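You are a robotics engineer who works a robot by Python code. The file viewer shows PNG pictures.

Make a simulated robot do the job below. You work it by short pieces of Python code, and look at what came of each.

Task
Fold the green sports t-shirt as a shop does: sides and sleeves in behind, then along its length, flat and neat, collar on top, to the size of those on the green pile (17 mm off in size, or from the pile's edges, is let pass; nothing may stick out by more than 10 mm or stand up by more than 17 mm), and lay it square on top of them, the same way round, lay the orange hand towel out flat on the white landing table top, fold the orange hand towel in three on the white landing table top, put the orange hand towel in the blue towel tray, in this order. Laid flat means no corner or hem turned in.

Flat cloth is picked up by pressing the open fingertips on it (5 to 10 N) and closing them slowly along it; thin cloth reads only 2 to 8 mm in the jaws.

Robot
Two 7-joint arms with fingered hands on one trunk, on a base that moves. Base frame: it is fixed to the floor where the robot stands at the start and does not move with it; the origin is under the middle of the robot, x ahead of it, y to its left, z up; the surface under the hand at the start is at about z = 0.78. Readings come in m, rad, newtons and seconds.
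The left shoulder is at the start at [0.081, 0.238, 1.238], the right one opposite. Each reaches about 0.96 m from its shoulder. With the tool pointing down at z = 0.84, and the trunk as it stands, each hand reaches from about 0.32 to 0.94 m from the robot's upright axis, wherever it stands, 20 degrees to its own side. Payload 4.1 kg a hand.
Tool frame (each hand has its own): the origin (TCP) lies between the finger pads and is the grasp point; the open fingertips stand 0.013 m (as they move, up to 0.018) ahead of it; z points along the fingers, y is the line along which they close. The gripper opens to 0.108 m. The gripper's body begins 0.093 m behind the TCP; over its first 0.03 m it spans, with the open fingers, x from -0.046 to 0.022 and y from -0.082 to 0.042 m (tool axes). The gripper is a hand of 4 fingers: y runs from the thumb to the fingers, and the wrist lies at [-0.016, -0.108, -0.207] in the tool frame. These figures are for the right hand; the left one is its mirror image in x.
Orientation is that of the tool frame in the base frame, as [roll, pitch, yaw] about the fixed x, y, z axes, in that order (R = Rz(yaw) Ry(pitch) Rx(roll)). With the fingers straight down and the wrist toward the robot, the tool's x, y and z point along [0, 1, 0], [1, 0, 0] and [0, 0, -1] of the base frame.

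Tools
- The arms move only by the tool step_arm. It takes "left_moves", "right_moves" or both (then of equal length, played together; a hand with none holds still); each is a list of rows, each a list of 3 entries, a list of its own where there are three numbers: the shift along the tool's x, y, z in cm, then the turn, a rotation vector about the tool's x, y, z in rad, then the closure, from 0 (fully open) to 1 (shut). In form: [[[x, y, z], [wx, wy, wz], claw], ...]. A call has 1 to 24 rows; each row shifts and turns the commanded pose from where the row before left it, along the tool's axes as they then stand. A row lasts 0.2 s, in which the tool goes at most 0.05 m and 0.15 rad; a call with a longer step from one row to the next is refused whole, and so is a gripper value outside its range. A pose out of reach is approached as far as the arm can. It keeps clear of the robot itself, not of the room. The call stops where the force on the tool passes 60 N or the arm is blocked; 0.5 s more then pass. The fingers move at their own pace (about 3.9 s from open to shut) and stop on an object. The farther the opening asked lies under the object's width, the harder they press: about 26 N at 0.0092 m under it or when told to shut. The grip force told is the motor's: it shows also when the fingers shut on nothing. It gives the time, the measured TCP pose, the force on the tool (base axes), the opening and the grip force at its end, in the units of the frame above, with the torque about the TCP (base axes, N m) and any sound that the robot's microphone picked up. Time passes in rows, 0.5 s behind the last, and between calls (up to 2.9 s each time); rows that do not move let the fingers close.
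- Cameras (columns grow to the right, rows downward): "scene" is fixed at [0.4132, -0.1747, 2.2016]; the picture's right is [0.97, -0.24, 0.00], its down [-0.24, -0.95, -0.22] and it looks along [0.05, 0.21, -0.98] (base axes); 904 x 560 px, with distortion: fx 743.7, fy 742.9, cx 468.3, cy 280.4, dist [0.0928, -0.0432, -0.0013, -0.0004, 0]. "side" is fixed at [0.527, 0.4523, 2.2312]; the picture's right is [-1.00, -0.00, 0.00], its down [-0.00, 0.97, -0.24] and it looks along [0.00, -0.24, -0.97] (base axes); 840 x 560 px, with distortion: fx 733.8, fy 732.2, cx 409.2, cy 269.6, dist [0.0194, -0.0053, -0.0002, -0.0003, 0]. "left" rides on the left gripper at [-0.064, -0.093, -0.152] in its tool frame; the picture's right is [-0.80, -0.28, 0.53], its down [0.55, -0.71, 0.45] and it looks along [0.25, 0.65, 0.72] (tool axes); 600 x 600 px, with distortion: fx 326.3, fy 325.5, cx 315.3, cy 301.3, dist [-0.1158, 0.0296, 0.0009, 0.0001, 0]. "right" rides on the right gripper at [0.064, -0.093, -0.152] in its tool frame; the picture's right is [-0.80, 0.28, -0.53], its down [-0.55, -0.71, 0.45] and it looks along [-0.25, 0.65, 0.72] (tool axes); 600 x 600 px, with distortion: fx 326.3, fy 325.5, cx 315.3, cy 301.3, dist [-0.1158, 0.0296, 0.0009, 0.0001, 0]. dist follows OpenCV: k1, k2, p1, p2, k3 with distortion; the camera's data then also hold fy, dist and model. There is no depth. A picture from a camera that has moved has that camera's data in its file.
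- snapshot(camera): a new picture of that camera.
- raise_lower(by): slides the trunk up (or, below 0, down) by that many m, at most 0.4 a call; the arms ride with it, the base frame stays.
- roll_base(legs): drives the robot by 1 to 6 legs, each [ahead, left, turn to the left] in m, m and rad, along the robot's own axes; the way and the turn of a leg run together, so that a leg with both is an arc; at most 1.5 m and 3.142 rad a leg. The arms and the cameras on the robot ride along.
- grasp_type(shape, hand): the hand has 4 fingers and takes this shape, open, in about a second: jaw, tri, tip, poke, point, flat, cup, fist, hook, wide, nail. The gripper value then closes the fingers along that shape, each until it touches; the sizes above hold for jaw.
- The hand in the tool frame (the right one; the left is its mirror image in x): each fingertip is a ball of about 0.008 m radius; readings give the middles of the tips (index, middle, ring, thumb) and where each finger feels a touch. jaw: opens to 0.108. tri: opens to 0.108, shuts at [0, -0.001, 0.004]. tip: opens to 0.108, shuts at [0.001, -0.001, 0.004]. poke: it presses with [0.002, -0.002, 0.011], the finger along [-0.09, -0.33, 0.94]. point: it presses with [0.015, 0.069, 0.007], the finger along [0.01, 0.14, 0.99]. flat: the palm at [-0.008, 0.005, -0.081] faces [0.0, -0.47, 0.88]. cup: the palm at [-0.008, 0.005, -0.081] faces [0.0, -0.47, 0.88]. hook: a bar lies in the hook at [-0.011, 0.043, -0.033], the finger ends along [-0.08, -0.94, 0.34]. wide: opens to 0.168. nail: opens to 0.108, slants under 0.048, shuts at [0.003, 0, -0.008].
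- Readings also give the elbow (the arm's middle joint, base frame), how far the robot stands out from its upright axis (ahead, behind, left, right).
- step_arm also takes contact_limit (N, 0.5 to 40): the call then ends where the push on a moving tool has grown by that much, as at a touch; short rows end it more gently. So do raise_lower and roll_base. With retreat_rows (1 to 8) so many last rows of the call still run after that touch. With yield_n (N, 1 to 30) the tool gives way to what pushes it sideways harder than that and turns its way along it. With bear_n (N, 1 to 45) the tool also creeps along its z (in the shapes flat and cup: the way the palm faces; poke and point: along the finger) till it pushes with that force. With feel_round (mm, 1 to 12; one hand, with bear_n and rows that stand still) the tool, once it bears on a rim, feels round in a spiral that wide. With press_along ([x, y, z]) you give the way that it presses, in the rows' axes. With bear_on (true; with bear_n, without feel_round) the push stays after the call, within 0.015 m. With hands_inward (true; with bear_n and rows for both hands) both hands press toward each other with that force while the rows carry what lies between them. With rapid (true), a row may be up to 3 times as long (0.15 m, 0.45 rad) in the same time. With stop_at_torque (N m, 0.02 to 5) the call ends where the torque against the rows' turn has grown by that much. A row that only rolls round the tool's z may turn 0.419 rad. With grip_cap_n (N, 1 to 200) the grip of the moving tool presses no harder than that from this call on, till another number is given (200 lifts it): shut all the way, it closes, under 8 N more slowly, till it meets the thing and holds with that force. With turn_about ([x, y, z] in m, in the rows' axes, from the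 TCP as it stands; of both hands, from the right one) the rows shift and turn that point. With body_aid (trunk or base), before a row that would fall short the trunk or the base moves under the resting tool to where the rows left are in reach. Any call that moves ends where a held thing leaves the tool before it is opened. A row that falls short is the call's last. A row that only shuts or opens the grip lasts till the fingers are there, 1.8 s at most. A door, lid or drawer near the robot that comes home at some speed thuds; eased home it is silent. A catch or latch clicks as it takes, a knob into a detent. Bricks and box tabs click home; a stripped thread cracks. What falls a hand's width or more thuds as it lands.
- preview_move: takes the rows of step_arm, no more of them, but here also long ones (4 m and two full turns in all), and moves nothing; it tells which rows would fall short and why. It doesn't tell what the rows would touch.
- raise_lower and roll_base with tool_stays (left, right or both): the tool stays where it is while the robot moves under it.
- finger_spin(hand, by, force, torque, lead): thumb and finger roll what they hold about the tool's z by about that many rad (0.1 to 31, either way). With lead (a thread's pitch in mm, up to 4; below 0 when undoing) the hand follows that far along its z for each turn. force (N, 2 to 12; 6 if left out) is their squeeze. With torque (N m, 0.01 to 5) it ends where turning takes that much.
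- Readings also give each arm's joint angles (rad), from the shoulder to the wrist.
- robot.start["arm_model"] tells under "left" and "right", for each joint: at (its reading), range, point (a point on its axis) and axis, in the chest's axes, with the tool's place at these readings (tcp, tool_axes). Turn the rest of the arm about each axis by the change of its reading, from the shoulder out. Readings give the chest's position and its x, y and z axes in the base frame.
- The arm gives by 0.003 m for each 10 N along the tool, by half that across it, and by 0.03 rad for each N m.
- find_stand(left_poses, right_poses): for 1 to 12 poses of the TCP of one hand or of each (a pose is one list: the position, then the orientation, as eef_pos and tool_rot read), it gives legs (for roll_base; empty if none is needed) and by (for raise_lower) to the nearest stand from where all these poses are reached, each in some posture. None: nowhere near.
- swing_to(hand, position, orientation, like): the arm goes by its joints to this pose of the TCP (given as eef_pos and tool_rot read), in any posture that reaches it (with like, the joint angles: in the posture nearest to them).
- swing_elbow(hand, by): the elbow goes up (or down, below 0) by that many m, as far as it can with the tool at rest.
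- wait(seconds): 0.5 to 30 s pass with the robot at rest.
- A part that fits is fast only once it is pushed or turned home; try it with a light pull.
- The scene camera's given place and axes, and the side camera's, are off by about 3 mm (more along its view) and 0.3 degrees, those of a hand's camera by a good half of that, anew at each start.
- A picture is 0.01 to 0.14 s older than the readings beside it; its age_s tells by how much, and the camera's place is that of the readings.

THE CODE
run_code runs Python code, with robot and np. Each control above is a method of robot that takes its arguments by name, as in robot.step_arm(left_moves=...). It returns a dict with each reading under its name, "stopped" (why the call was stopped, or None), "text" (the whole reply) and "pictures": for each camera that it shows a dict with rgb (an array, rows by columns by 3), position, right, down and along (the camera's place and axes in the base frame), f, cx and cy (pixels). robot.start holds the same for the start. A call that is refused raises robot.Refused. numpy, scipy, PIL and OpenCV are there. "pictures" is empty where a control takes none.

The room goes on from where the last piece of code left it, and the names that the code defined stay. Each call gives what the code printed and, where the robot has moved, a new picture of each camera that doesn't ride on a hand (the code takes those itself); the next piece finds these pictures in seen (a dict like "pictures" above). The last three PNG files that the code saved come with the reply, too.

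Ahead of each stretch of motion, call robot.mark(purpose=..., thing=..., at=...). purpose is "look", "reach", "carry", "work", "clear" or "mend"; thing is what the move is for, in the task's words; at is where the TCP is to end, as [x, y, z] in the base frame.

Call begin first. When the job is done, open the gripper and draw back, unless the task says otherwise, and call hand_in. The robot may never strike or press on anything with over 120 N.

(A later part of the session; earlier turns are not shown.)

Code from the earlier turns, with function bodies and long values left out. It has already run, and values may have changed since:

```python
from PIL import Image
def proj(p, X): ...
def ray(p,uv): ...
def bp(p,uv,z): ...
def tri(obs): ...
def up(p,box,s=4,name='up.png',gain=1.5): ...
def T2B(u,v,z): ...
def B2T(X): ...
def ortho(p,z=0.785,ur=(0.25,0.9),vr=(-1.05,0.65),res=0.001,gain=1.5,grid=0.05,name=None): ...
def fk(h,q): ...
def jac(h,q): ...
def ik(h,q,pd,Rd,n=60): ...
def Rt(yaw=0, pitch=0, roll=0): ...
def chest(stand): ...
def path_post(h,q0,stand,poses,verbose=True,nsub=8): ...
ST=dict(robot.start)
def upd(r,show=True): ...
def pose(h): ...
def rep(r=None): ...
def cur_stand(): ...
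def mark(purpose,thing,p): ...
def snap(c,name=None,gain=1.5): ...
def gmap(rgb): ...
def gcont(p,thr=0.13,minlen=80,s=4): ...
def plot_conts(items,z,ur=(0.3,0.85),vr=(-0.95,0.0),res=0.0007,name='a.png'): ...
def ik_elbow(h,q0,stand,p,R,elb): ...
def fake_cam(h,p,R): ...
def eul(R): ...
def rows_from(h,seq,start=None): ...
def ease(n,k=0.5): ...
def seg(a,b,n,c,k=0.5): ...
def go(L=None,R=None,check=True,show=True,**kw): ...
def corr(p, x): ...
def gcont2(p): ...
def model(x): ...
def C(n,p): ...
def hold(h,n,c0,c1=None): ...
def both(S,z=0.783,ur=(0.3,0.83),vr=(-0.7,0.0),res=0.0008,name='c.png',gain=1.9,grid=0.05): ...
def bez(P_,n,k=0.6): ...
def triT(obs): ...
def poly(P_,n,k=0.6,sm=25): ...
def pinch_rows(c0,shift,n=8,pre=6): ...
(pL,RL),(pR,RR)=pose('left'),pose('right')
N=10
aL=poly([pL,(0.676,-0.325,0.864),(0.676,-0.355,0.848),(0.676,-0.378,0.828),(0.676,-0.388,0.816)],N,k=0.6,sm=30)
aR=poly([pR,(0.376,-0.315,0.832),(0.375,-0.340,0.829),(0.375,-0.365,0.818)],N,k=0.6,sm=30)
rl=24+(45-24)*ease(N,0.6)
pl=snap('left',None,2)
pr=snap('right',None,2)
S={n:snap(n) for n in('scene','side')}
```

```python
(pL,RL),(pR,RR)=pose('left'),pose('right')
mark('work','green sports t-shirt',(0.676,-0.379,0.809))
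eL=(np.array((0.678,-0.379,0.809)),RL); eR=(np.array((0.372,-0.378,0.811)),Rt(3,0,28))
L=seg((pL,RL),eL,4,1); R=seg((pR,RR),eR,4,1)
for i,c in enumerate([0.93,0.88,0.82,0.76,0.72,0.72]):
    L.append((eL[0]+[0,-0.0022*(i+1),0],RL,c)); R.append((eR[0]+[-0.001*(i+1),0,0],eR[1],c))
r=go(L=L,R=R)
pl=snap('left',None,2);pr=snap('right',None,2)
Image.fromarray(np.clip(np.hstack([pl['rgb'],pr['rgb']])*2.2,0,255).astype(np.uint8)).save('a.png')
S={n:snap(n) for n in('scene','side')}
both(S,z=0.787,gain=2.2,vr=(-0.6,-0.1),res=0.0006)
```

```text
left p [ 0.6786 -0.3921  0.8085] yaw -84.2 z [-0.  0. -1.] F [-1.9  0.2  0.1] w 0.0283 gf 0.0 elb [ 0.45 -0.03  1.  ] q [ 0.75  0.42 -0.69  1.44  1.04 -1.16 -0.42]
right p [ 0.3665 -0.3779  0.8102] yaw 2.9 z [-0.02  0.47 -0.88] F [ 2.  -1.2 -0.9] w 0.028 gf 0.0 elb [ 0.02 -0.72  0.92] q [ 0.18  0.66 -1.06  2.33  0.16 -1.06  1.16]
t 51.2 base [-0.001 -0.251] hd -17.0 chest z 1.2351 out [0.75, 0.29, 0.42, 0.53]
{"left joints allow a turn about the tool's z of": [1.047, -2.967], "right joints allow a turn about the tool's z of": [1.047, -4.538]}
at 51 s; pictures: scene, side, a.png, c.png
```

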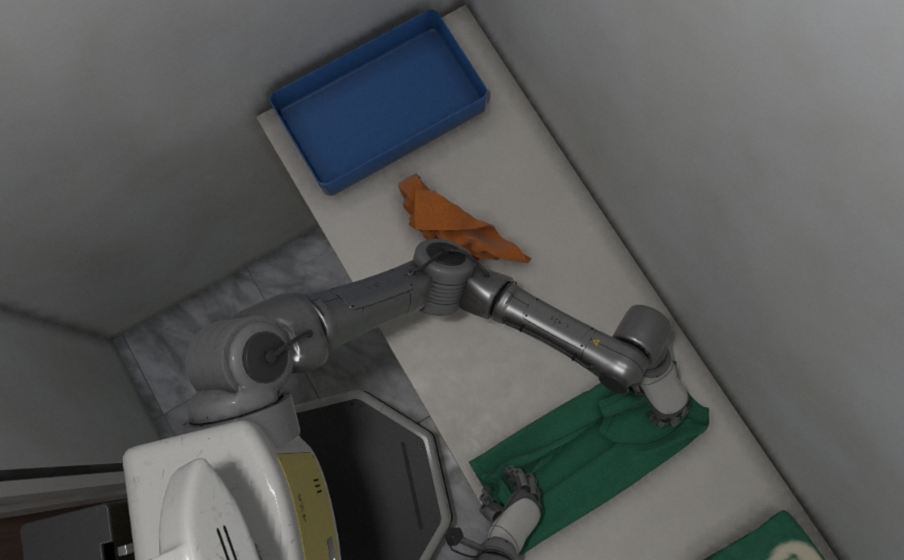

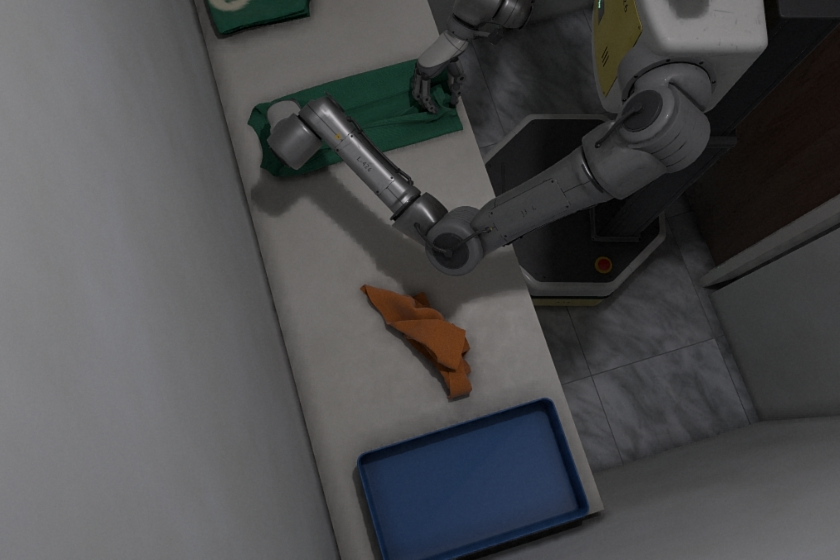

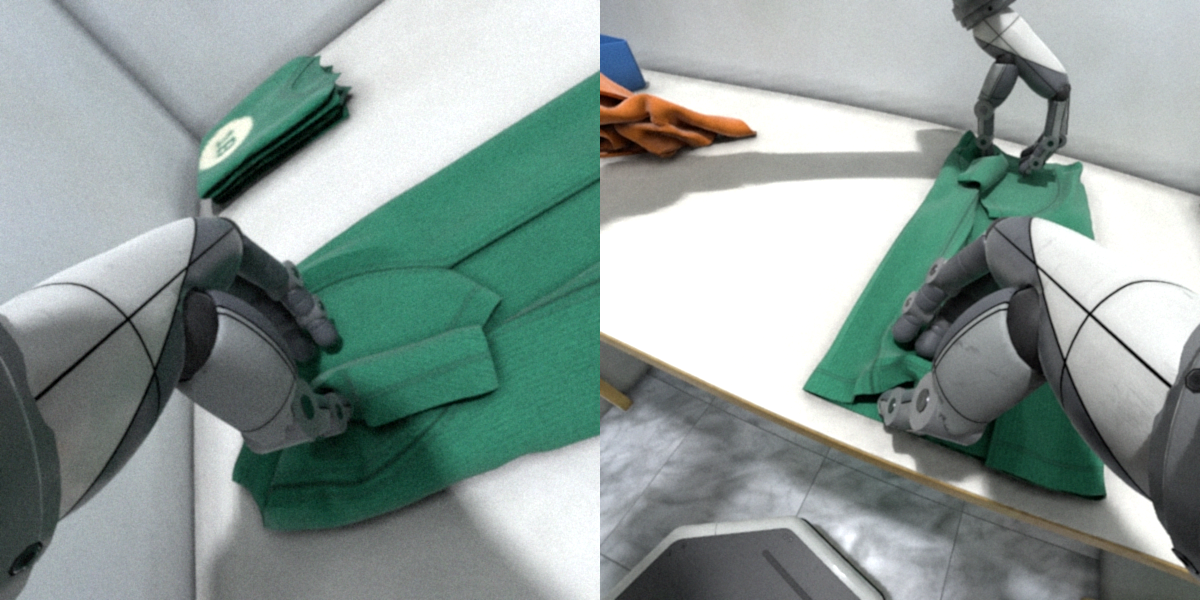

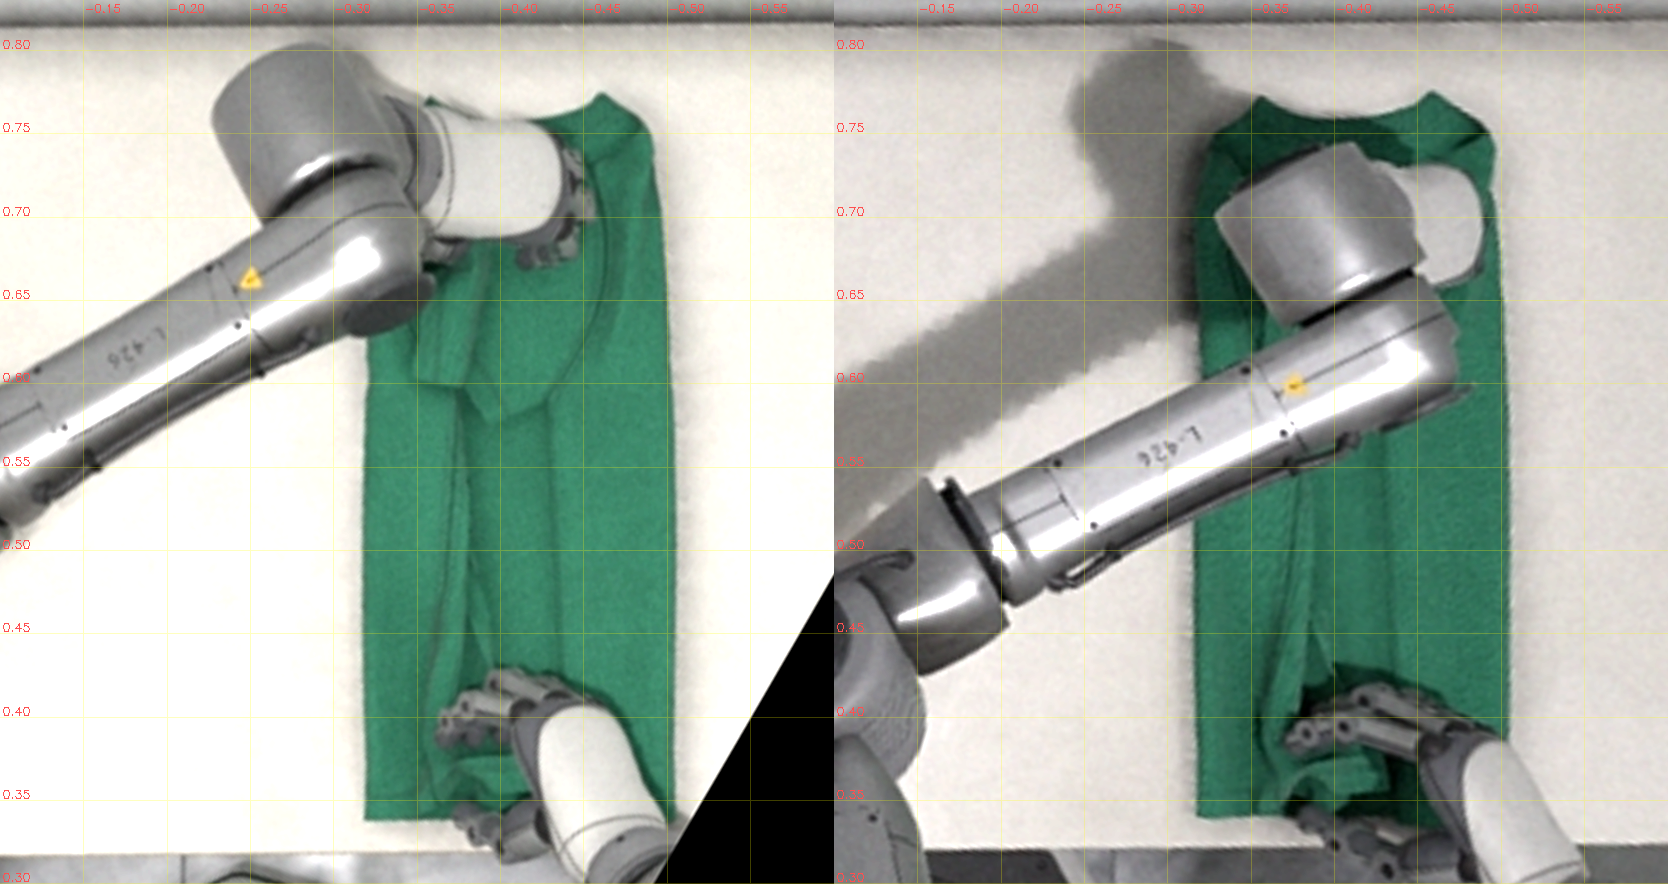

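```python
up(pr,(330,115,470,235),8,'a.png',gain=2.8)
up(pl,(300,280,540,480),5,'b.png',gain=3.0)
up(S['scene'],(570,370,690,450),10,'c.png',gain=3)
```

```text
at 51 s; pictures: a.png, b.png, c.png
```

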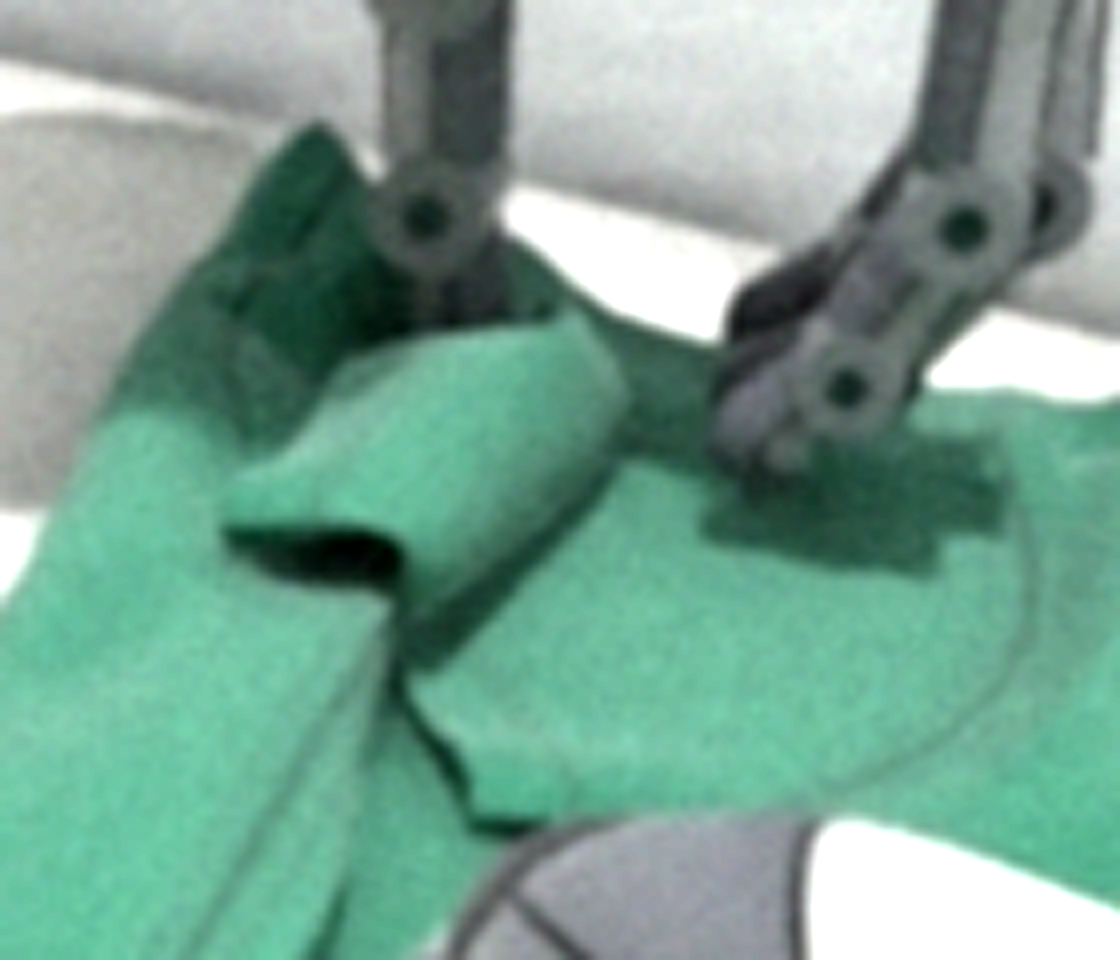

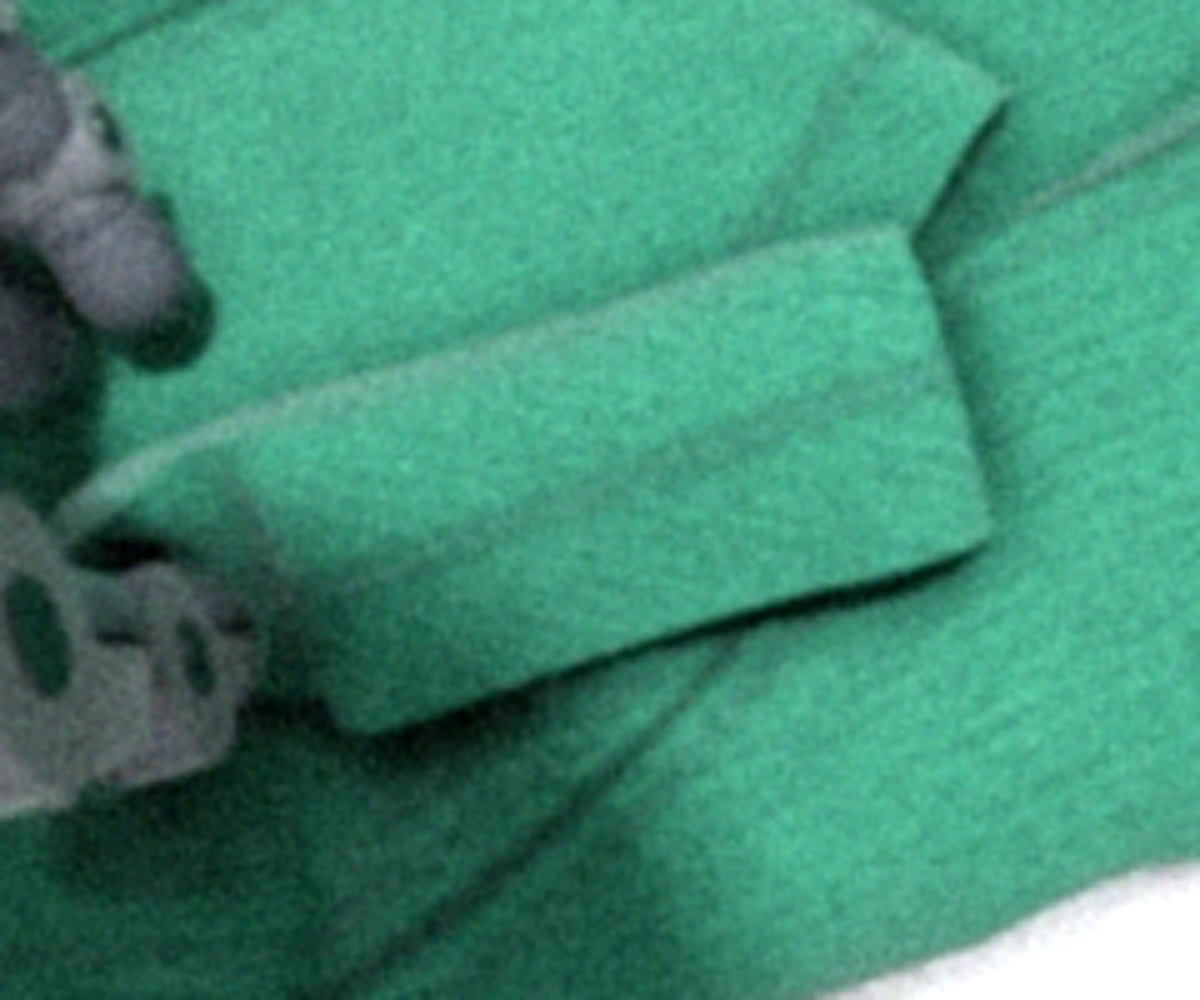

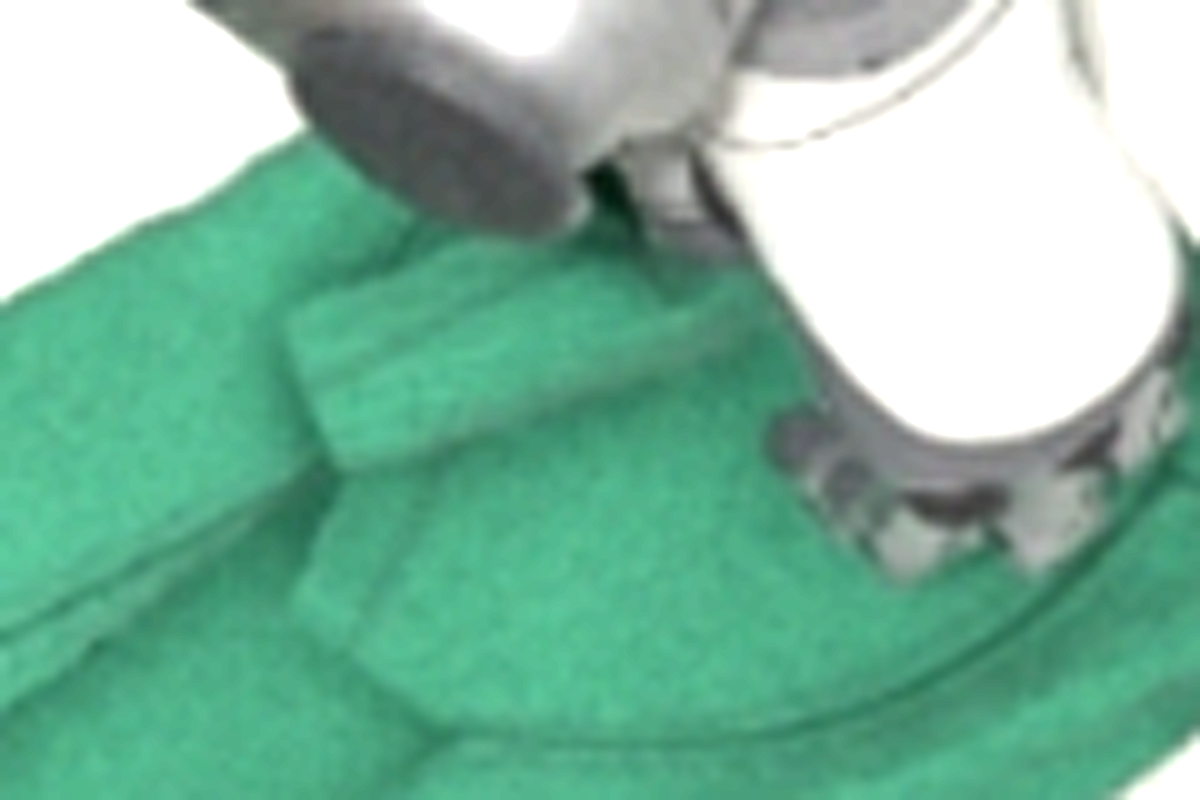

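```python
def Z_(box0,s,xy): return (box0[0]+(xy[0]+0.5)/s-0.5,box0[1]+(xy[1]+0.5)/s-0.5)
fr=lambda xy:Z_((330,115),8,xy); fl=lambda xy:Z_((300,280),5,xy); fs=lambda xy:Z_((570,370),10,xy)
print('free corner',triT([('right',pr,fr((222,525))),('left',pl,fl((993,535))),('scene',S['scene'],fs((287,315)))]))
print('loop near',triT([('right',pr,fr((400,550))),('left',pl,fl((905,230))),('scene',S['scene'],fs((340,465)))]))
print('free far',triT([('right',pr,fr((345,355))),('left',pl,fl((365,735)))]))
print('sleeve1 corner',triT([('right',pr,fr((475,820))),('left',pl,fl((1007,93))),('scene',S['scene'],fs((295,603)))]))
print('armpit',B2T(bp(C('scene',S['scene']),[fs((325,455))],0.795)),[ (z,np.round(proj(C('right',pr),bp(C('scene',S['scene']),[fs((325,455))],z)),1)) for z in(0.79,0.795,0.8)],fr((390,598)))
print(np.round(ST['left_fingertips'],4))
```

```text
free corner (array([ 0.6013, -0.347 ,  0.8036]), [array([-0.1, -0.2]), array([-1.8,  0.4]), array([-0.3,  0.2])])
loop near (array([ 0.5943, -0.373 ,  0.8104]), [array([1. , 0.3]), array([-0.5, -0.7]), array([-0.5, -0.7])])
free far (array([ 0.6597, -0.3515,  0.8052]), [array([ 0.1, -0. ]), array([0.1, 0.1])])
sleeve1 corner (array([ 0.5767, -0.3923,  0.7858]), [array([ 0.6, -0.2]), array([-1.4,  0.8]), array([-0.6,  0. ])])
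armpit [[ 0.5956884  -0.37239187  0.795     ]] [(0.79, array([[376.3, 199.3]])), (0.795, array([[376.9, 195.6]])), (0.8, array([[377.6, 191.8]]))] (378.3125, 189.3125)
[[-0.0074  0.0229  0.0042]
 [ 0.0084  0.0228  0.0038]
 [ 0.0282  0.0231  0.0007]
 [ 0.0003 -0.0226  0.0035]]
at 51 s; pictures: none, as the robot has not moved
```

```python
(pL,RL),(pR,RR)=pose('left'),pose('right')
RL2=Rt(-88,5)
tgt=np.array((0.627,-0.344,0.803))
mark('work','green sports t-shirt',tgt)
N=13
pp=poly([pL,pL+[0,0,0.022],(0.65,-0.36,0.835),tgt+[0,0,0.022],tgt],N,k=0.5,sm=25)
Rs=[x[1] for x in seg((pL,RL),(tgt,RL2),N,0)]
L=[(p,R,0.72 if i<2 else 0.92) for i,(p,R) in enumerate(zip(pp,Rs))]
pr_=poly([pR,pR+[0,-0.005,0.03],(0.34,-0.43,0.875),(0.335,-0.47,0.885)],N,k=0.6,sm=25)
Rs=[x[1] for x in seg((pR,RR),(pR,Rt(15)),N,0)]
r=go(L=L,R=[(p,R,0.68) for p,R in zip(pr_,Rs)])
pl=snap('left',None,2);pr=snap('right',None,2)
def hands(pl,pr,name='a.png',g=2.2): Image.fromarray(np.clip(np.hstack([pl['rgb'],pr['rgb']])*g,0,255).astype(np.uint8)).save(name)
hands(pl,pr)
S={n:snap(n) for n in('scene','side')}
both(S,z=0.79,gain=2.2,vr=(-0.6,-0.1),res=0.0006)
```

```text
PREVIEW: right hand would fall short: row 11, 12 (row 11: joint 3, 4 at its end (1 is at the shoulder); short by 0.008 m and 0.035 rad; another posture of the arm reaches the last pose; with body_aid the robot looks for a place from which the rows are in reach)
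left fingertips at the last pose, as now bent (base frame): [[0.699, -0.175, 0.801], [0.715, -0.169, 0.801], [0.733, -0.163, 0.805], [0.693, -0.128, 0.798]]
right fingertips at the last pose, as now bent (base frame): [[0.47, -0.335, 0.882], [0.48, -0.351, 0.882], [0.49, -0.367, 0.886], [0.436, -0.369, 0.883]]
Traceback (most recent call last):
  File "code32", line 12, in <module>
    r=go(L=L,R=[(p,R,0.68) for p,R in zip(pr_,Rs)])
  File "code11", line 22, in go
    if not t.startswith('every row is in reach'): print('PREVIEW:',t); raise RuntimeError('not in reach')
                                                                       ^^^^^^^^^^^^^^^^^^^^^^^^^^^^^^^^^^
RuntimeError: not in reach
at 51 s; pictures: scene, side
```

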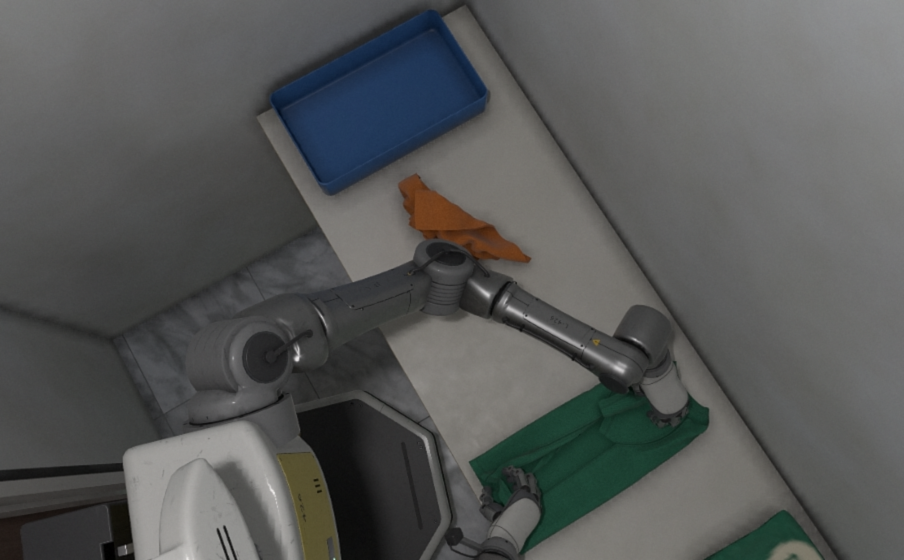

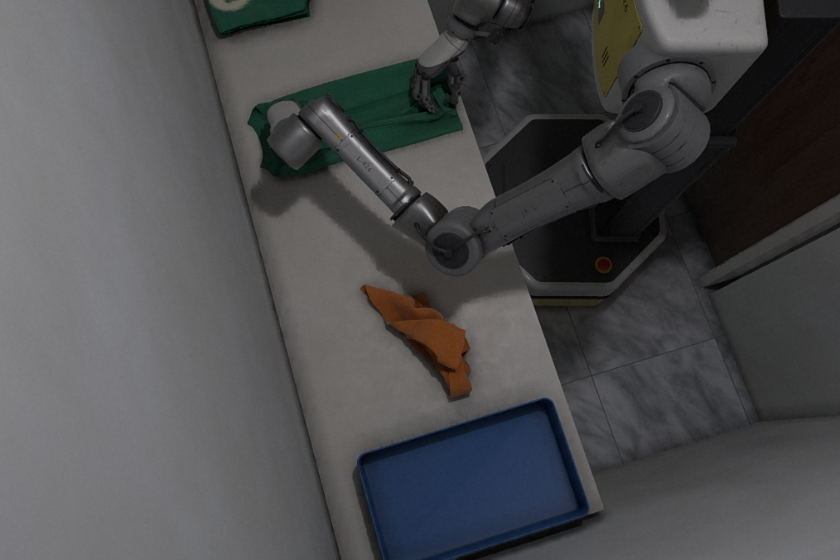

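```python
pr_=poly([pR,pR+[0,-0.005,0.03],(0.37,-0.43,0.855),(0.372,-0.475,0.858)],N,k=0.6,sm=25)
Rs=[x[1] for x in seg((pR,RR),(pR,Rt(15)),N,0)]
r=go(L=L,R=[(p,R,0.68) for p,R in zip(pr_,Rs)])
pl=snap('left',None,2);pr=snap('right',None,2)
def hands(pl,pr,name='a.png',g=2.2): Image.fromarray(np.clip(np.hstack([pl['rgb'],pr['rgb']])*g,0,255).astype(np.uint8)).save(name)
hands(pl,pr)
S={n:snap(n) for n in('scene','side')}
both(S,z=0.79,gain=2.2,vr=(-0.6,-0.1),res=0.0006)
```

```text
left p [ 0.6271 -0.3437  0.8033] yaw -88.0 z [ 0.   -0.09 -1.  ] F [-1.3 -2.3  0.5] w 0.0088 gf 0.1 elb [0.41 0.04 0.97] q [ 0.57  0.54 -0.63  1.7   1.1  -1.13 -0.48]
right p [ 0.372  -0.4752  0.8583] yaw 14.9 z [-0. -0. -1.] F [ 1.4 -0.5 -0.4] w 0.0329 gf 0.0 elb [ 0.08 -0.79  1.  ] q [ 0.43  0.84 -1.13  2.49  0.21 -1.38  0.95]
t 54.4 base [-0.001 -0.251] hd -17.0 chest z 1.2349 out [0.68, 0.29, 0.48, 0.57]
{"left joints allow a turn about the tool's z of": [2.967, -2.094], "right joints allow a turn about the tool's z of": [0.698, -5.236]}
at 54 s; pictures: scene, side, a.png, c.png
```

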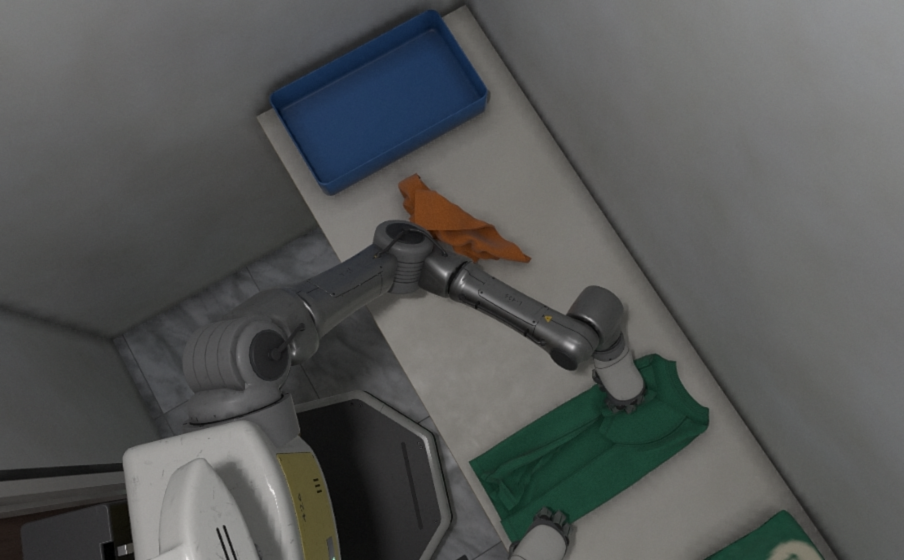

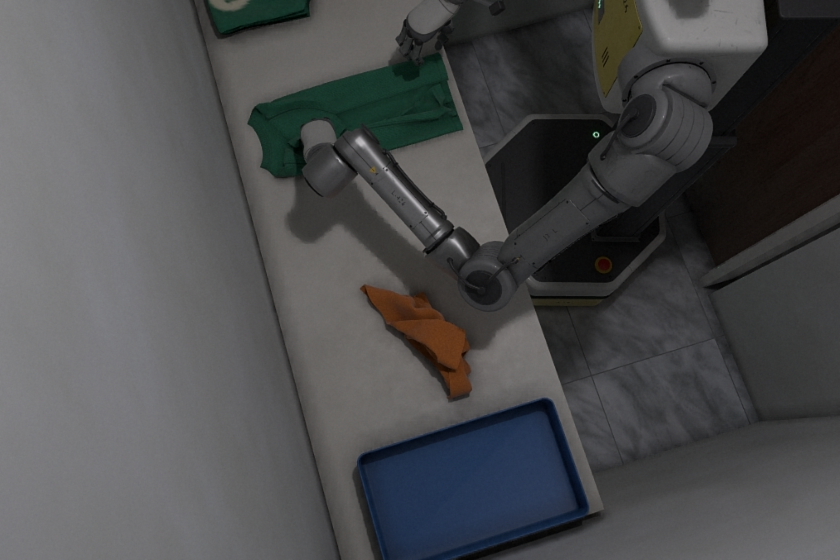

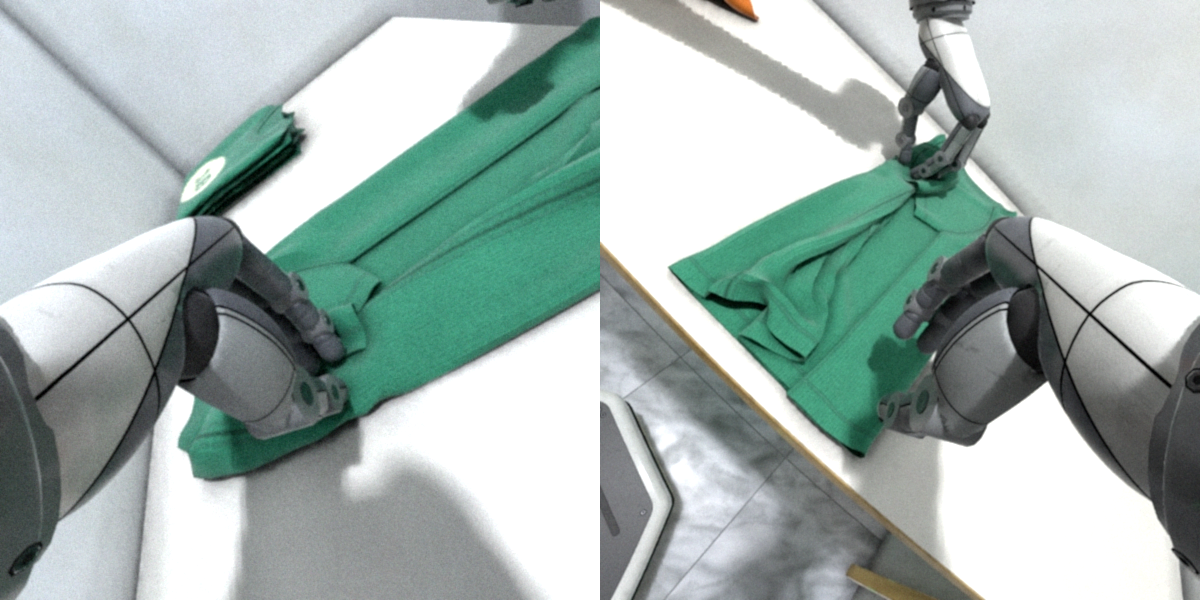

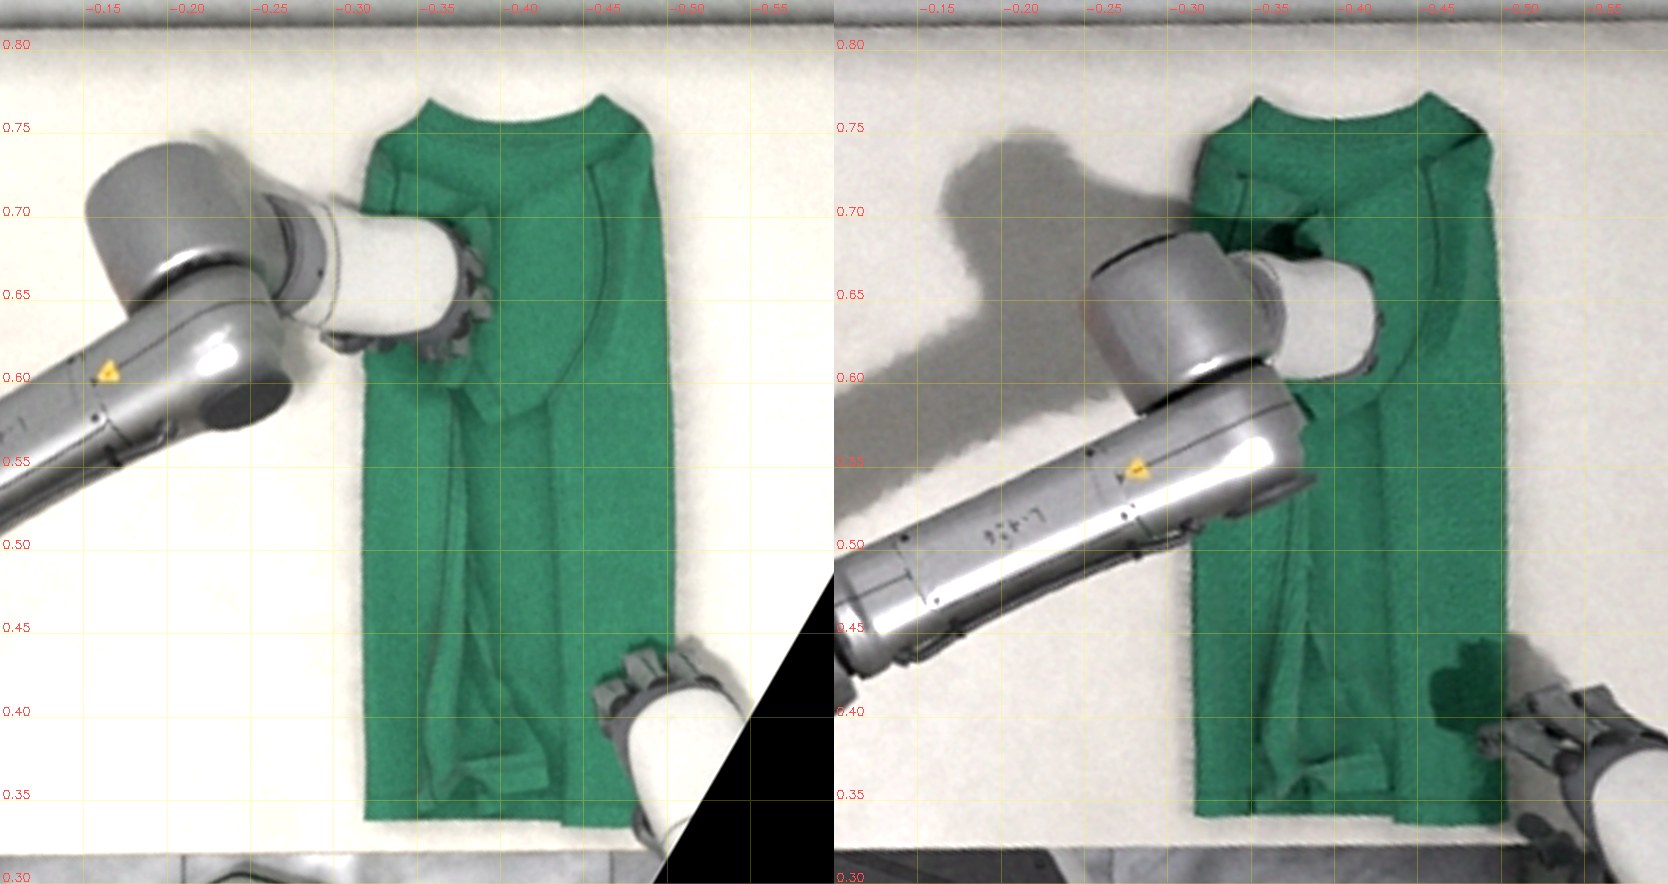

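```python
pL,RL=pose('left')
mark('work','green sports t-shirt',pL+[0,-0.03,-0.003])
p0=pL+[0,0,-0.0045]
L=[(pL+[0,0,-0.002],RL,0.92),(p0,RL,0.92),(p0,RL,0.92)]
n=12;c1=0.36
for i in range(n):
    s=(i+1)/n; L.append((p0+RL[:,1]*0.054*(0.92-c1)*s,RL,0.92+(c1-0.92)*s))
r=go(L=L)
pl=snap('left',None,2);pr=snap('right',None,2);hands(pl,pr)
S={n:snap(n) for n in('scene','side')}
both(S,z=0.79,gain=2.2,vr=(-0.6,-0.1),res=0.0006)
```

```text
left p [ 0.6279 -0.3734  0.8013] yaw -88.0 z [ 0.   -0.09 -1.  ] F [-3.2 -2.  -0.3] w 0.0679 gf 0.1 elb [0.42 0.01 0.97] q [ 0.61  0.48 -0.66  1.65  1.07 -1.12 -0.46]
right p [ 0.3722 -0.4754  0.8582] yaw 14.9 z [-0. -0. -1.] F [ 1.5 -0.6 -0.4] w 0.0329 gf 0.2 elb [ 0.08 -0.79  1.  ] q [ 0.43  0.84 -1.13  2.49  0.21 -1.38  0.95]
t 57.8 base [-0.001 -0.251] hd -17.0 chest z 1.2349 out [0.69, 0.29, 0.46, 0.57]
{"left joints allow a turn about the tool's z of": [2.793, -1.92]}
at 58 s; pictures: scene, side, a.png, c.png
```

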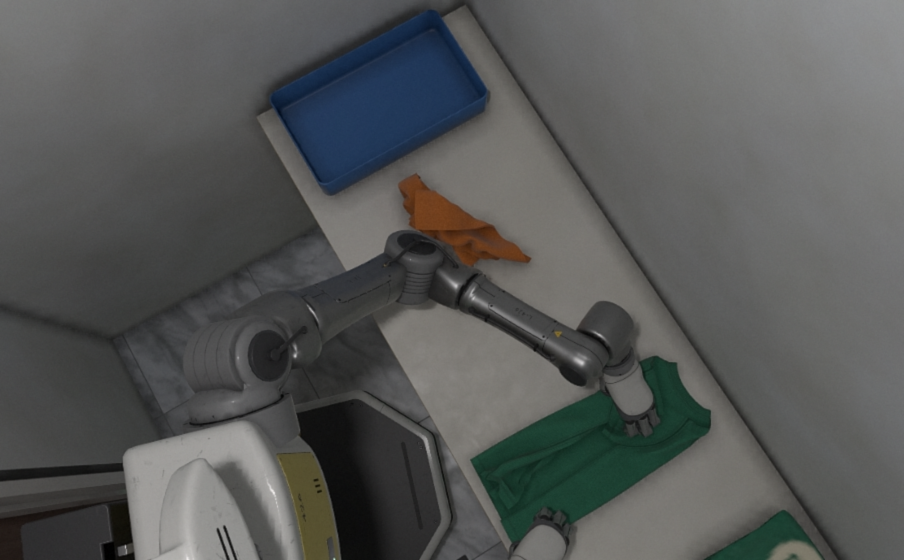

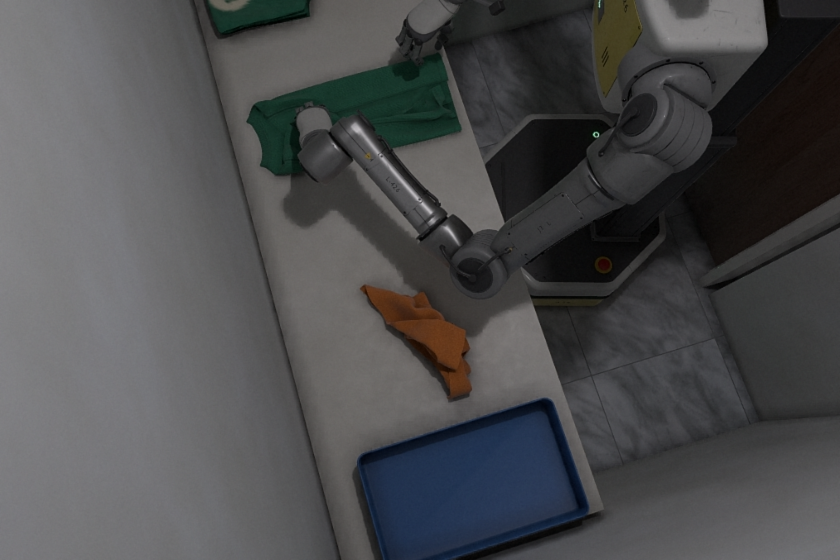

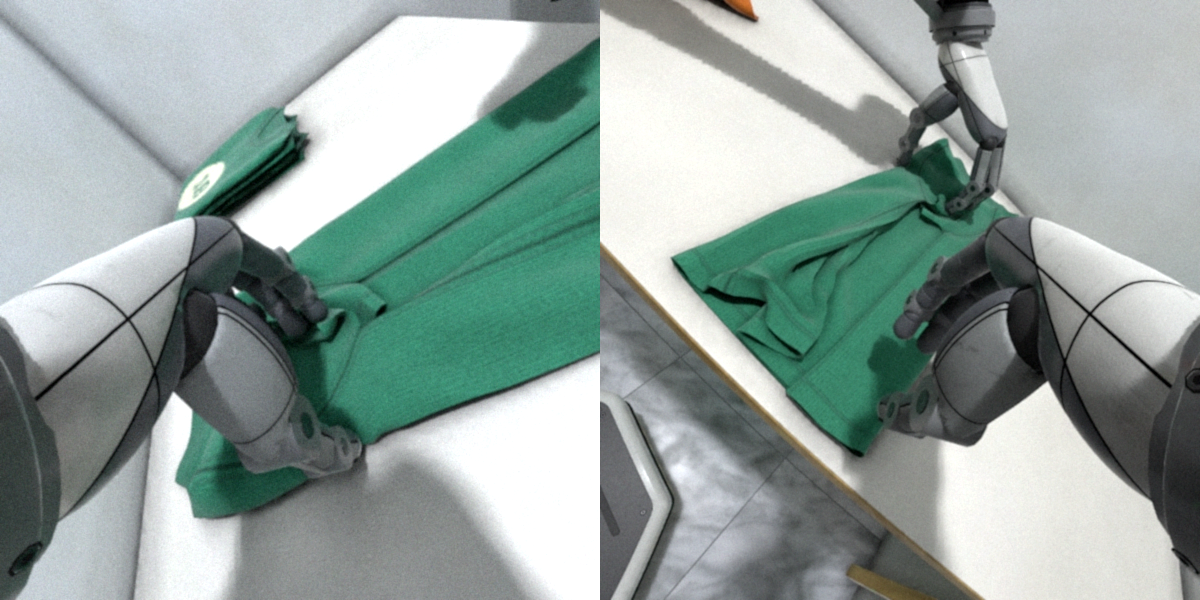

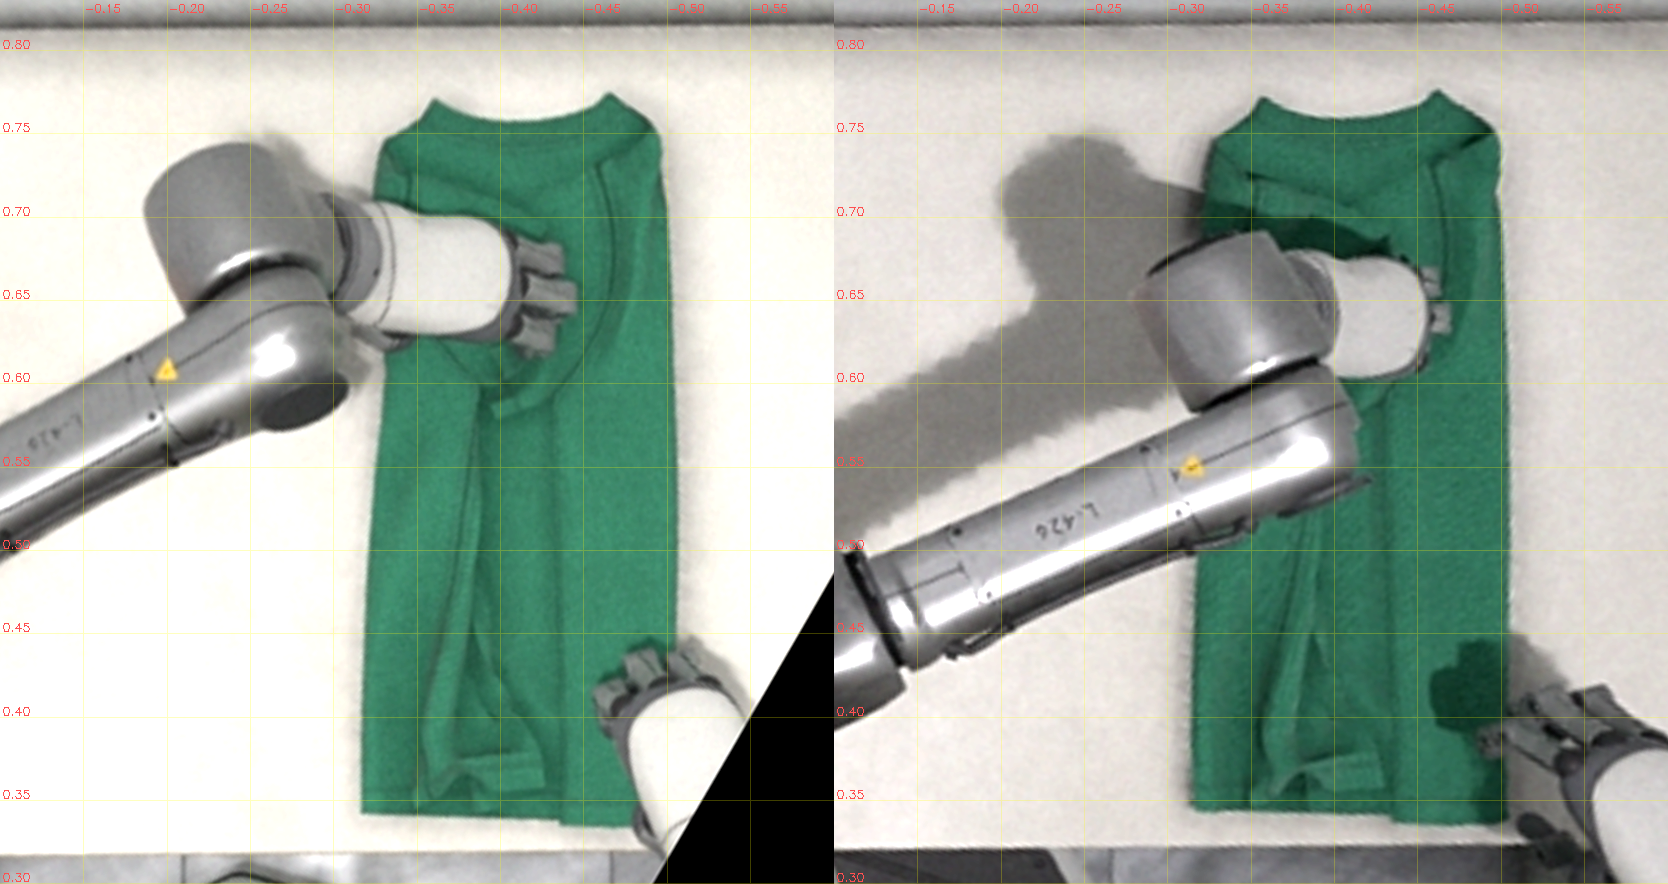

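```python
up(pr,(270,120,430,260),7,'a.png',gain=2.8)
up(pl,(170,230,470,530),4,'b.png',gain=3.0)
up(pr,(60,160,360,470),4,'c.png',gain=2.8)
print(ST['left_fingertips']); print([l for l in r['text'].split('\n') if 'touch' in l])
```

```text
[[-0.0079, 0.0423, 0.0042], [0.0096, 0.0419, 0.0045], [0.0278, 0.043, 0.0], [0.0035, -0.0415, 0.0029]]
[]
at 58 s; pictures: a.png, b.png, c.png
```

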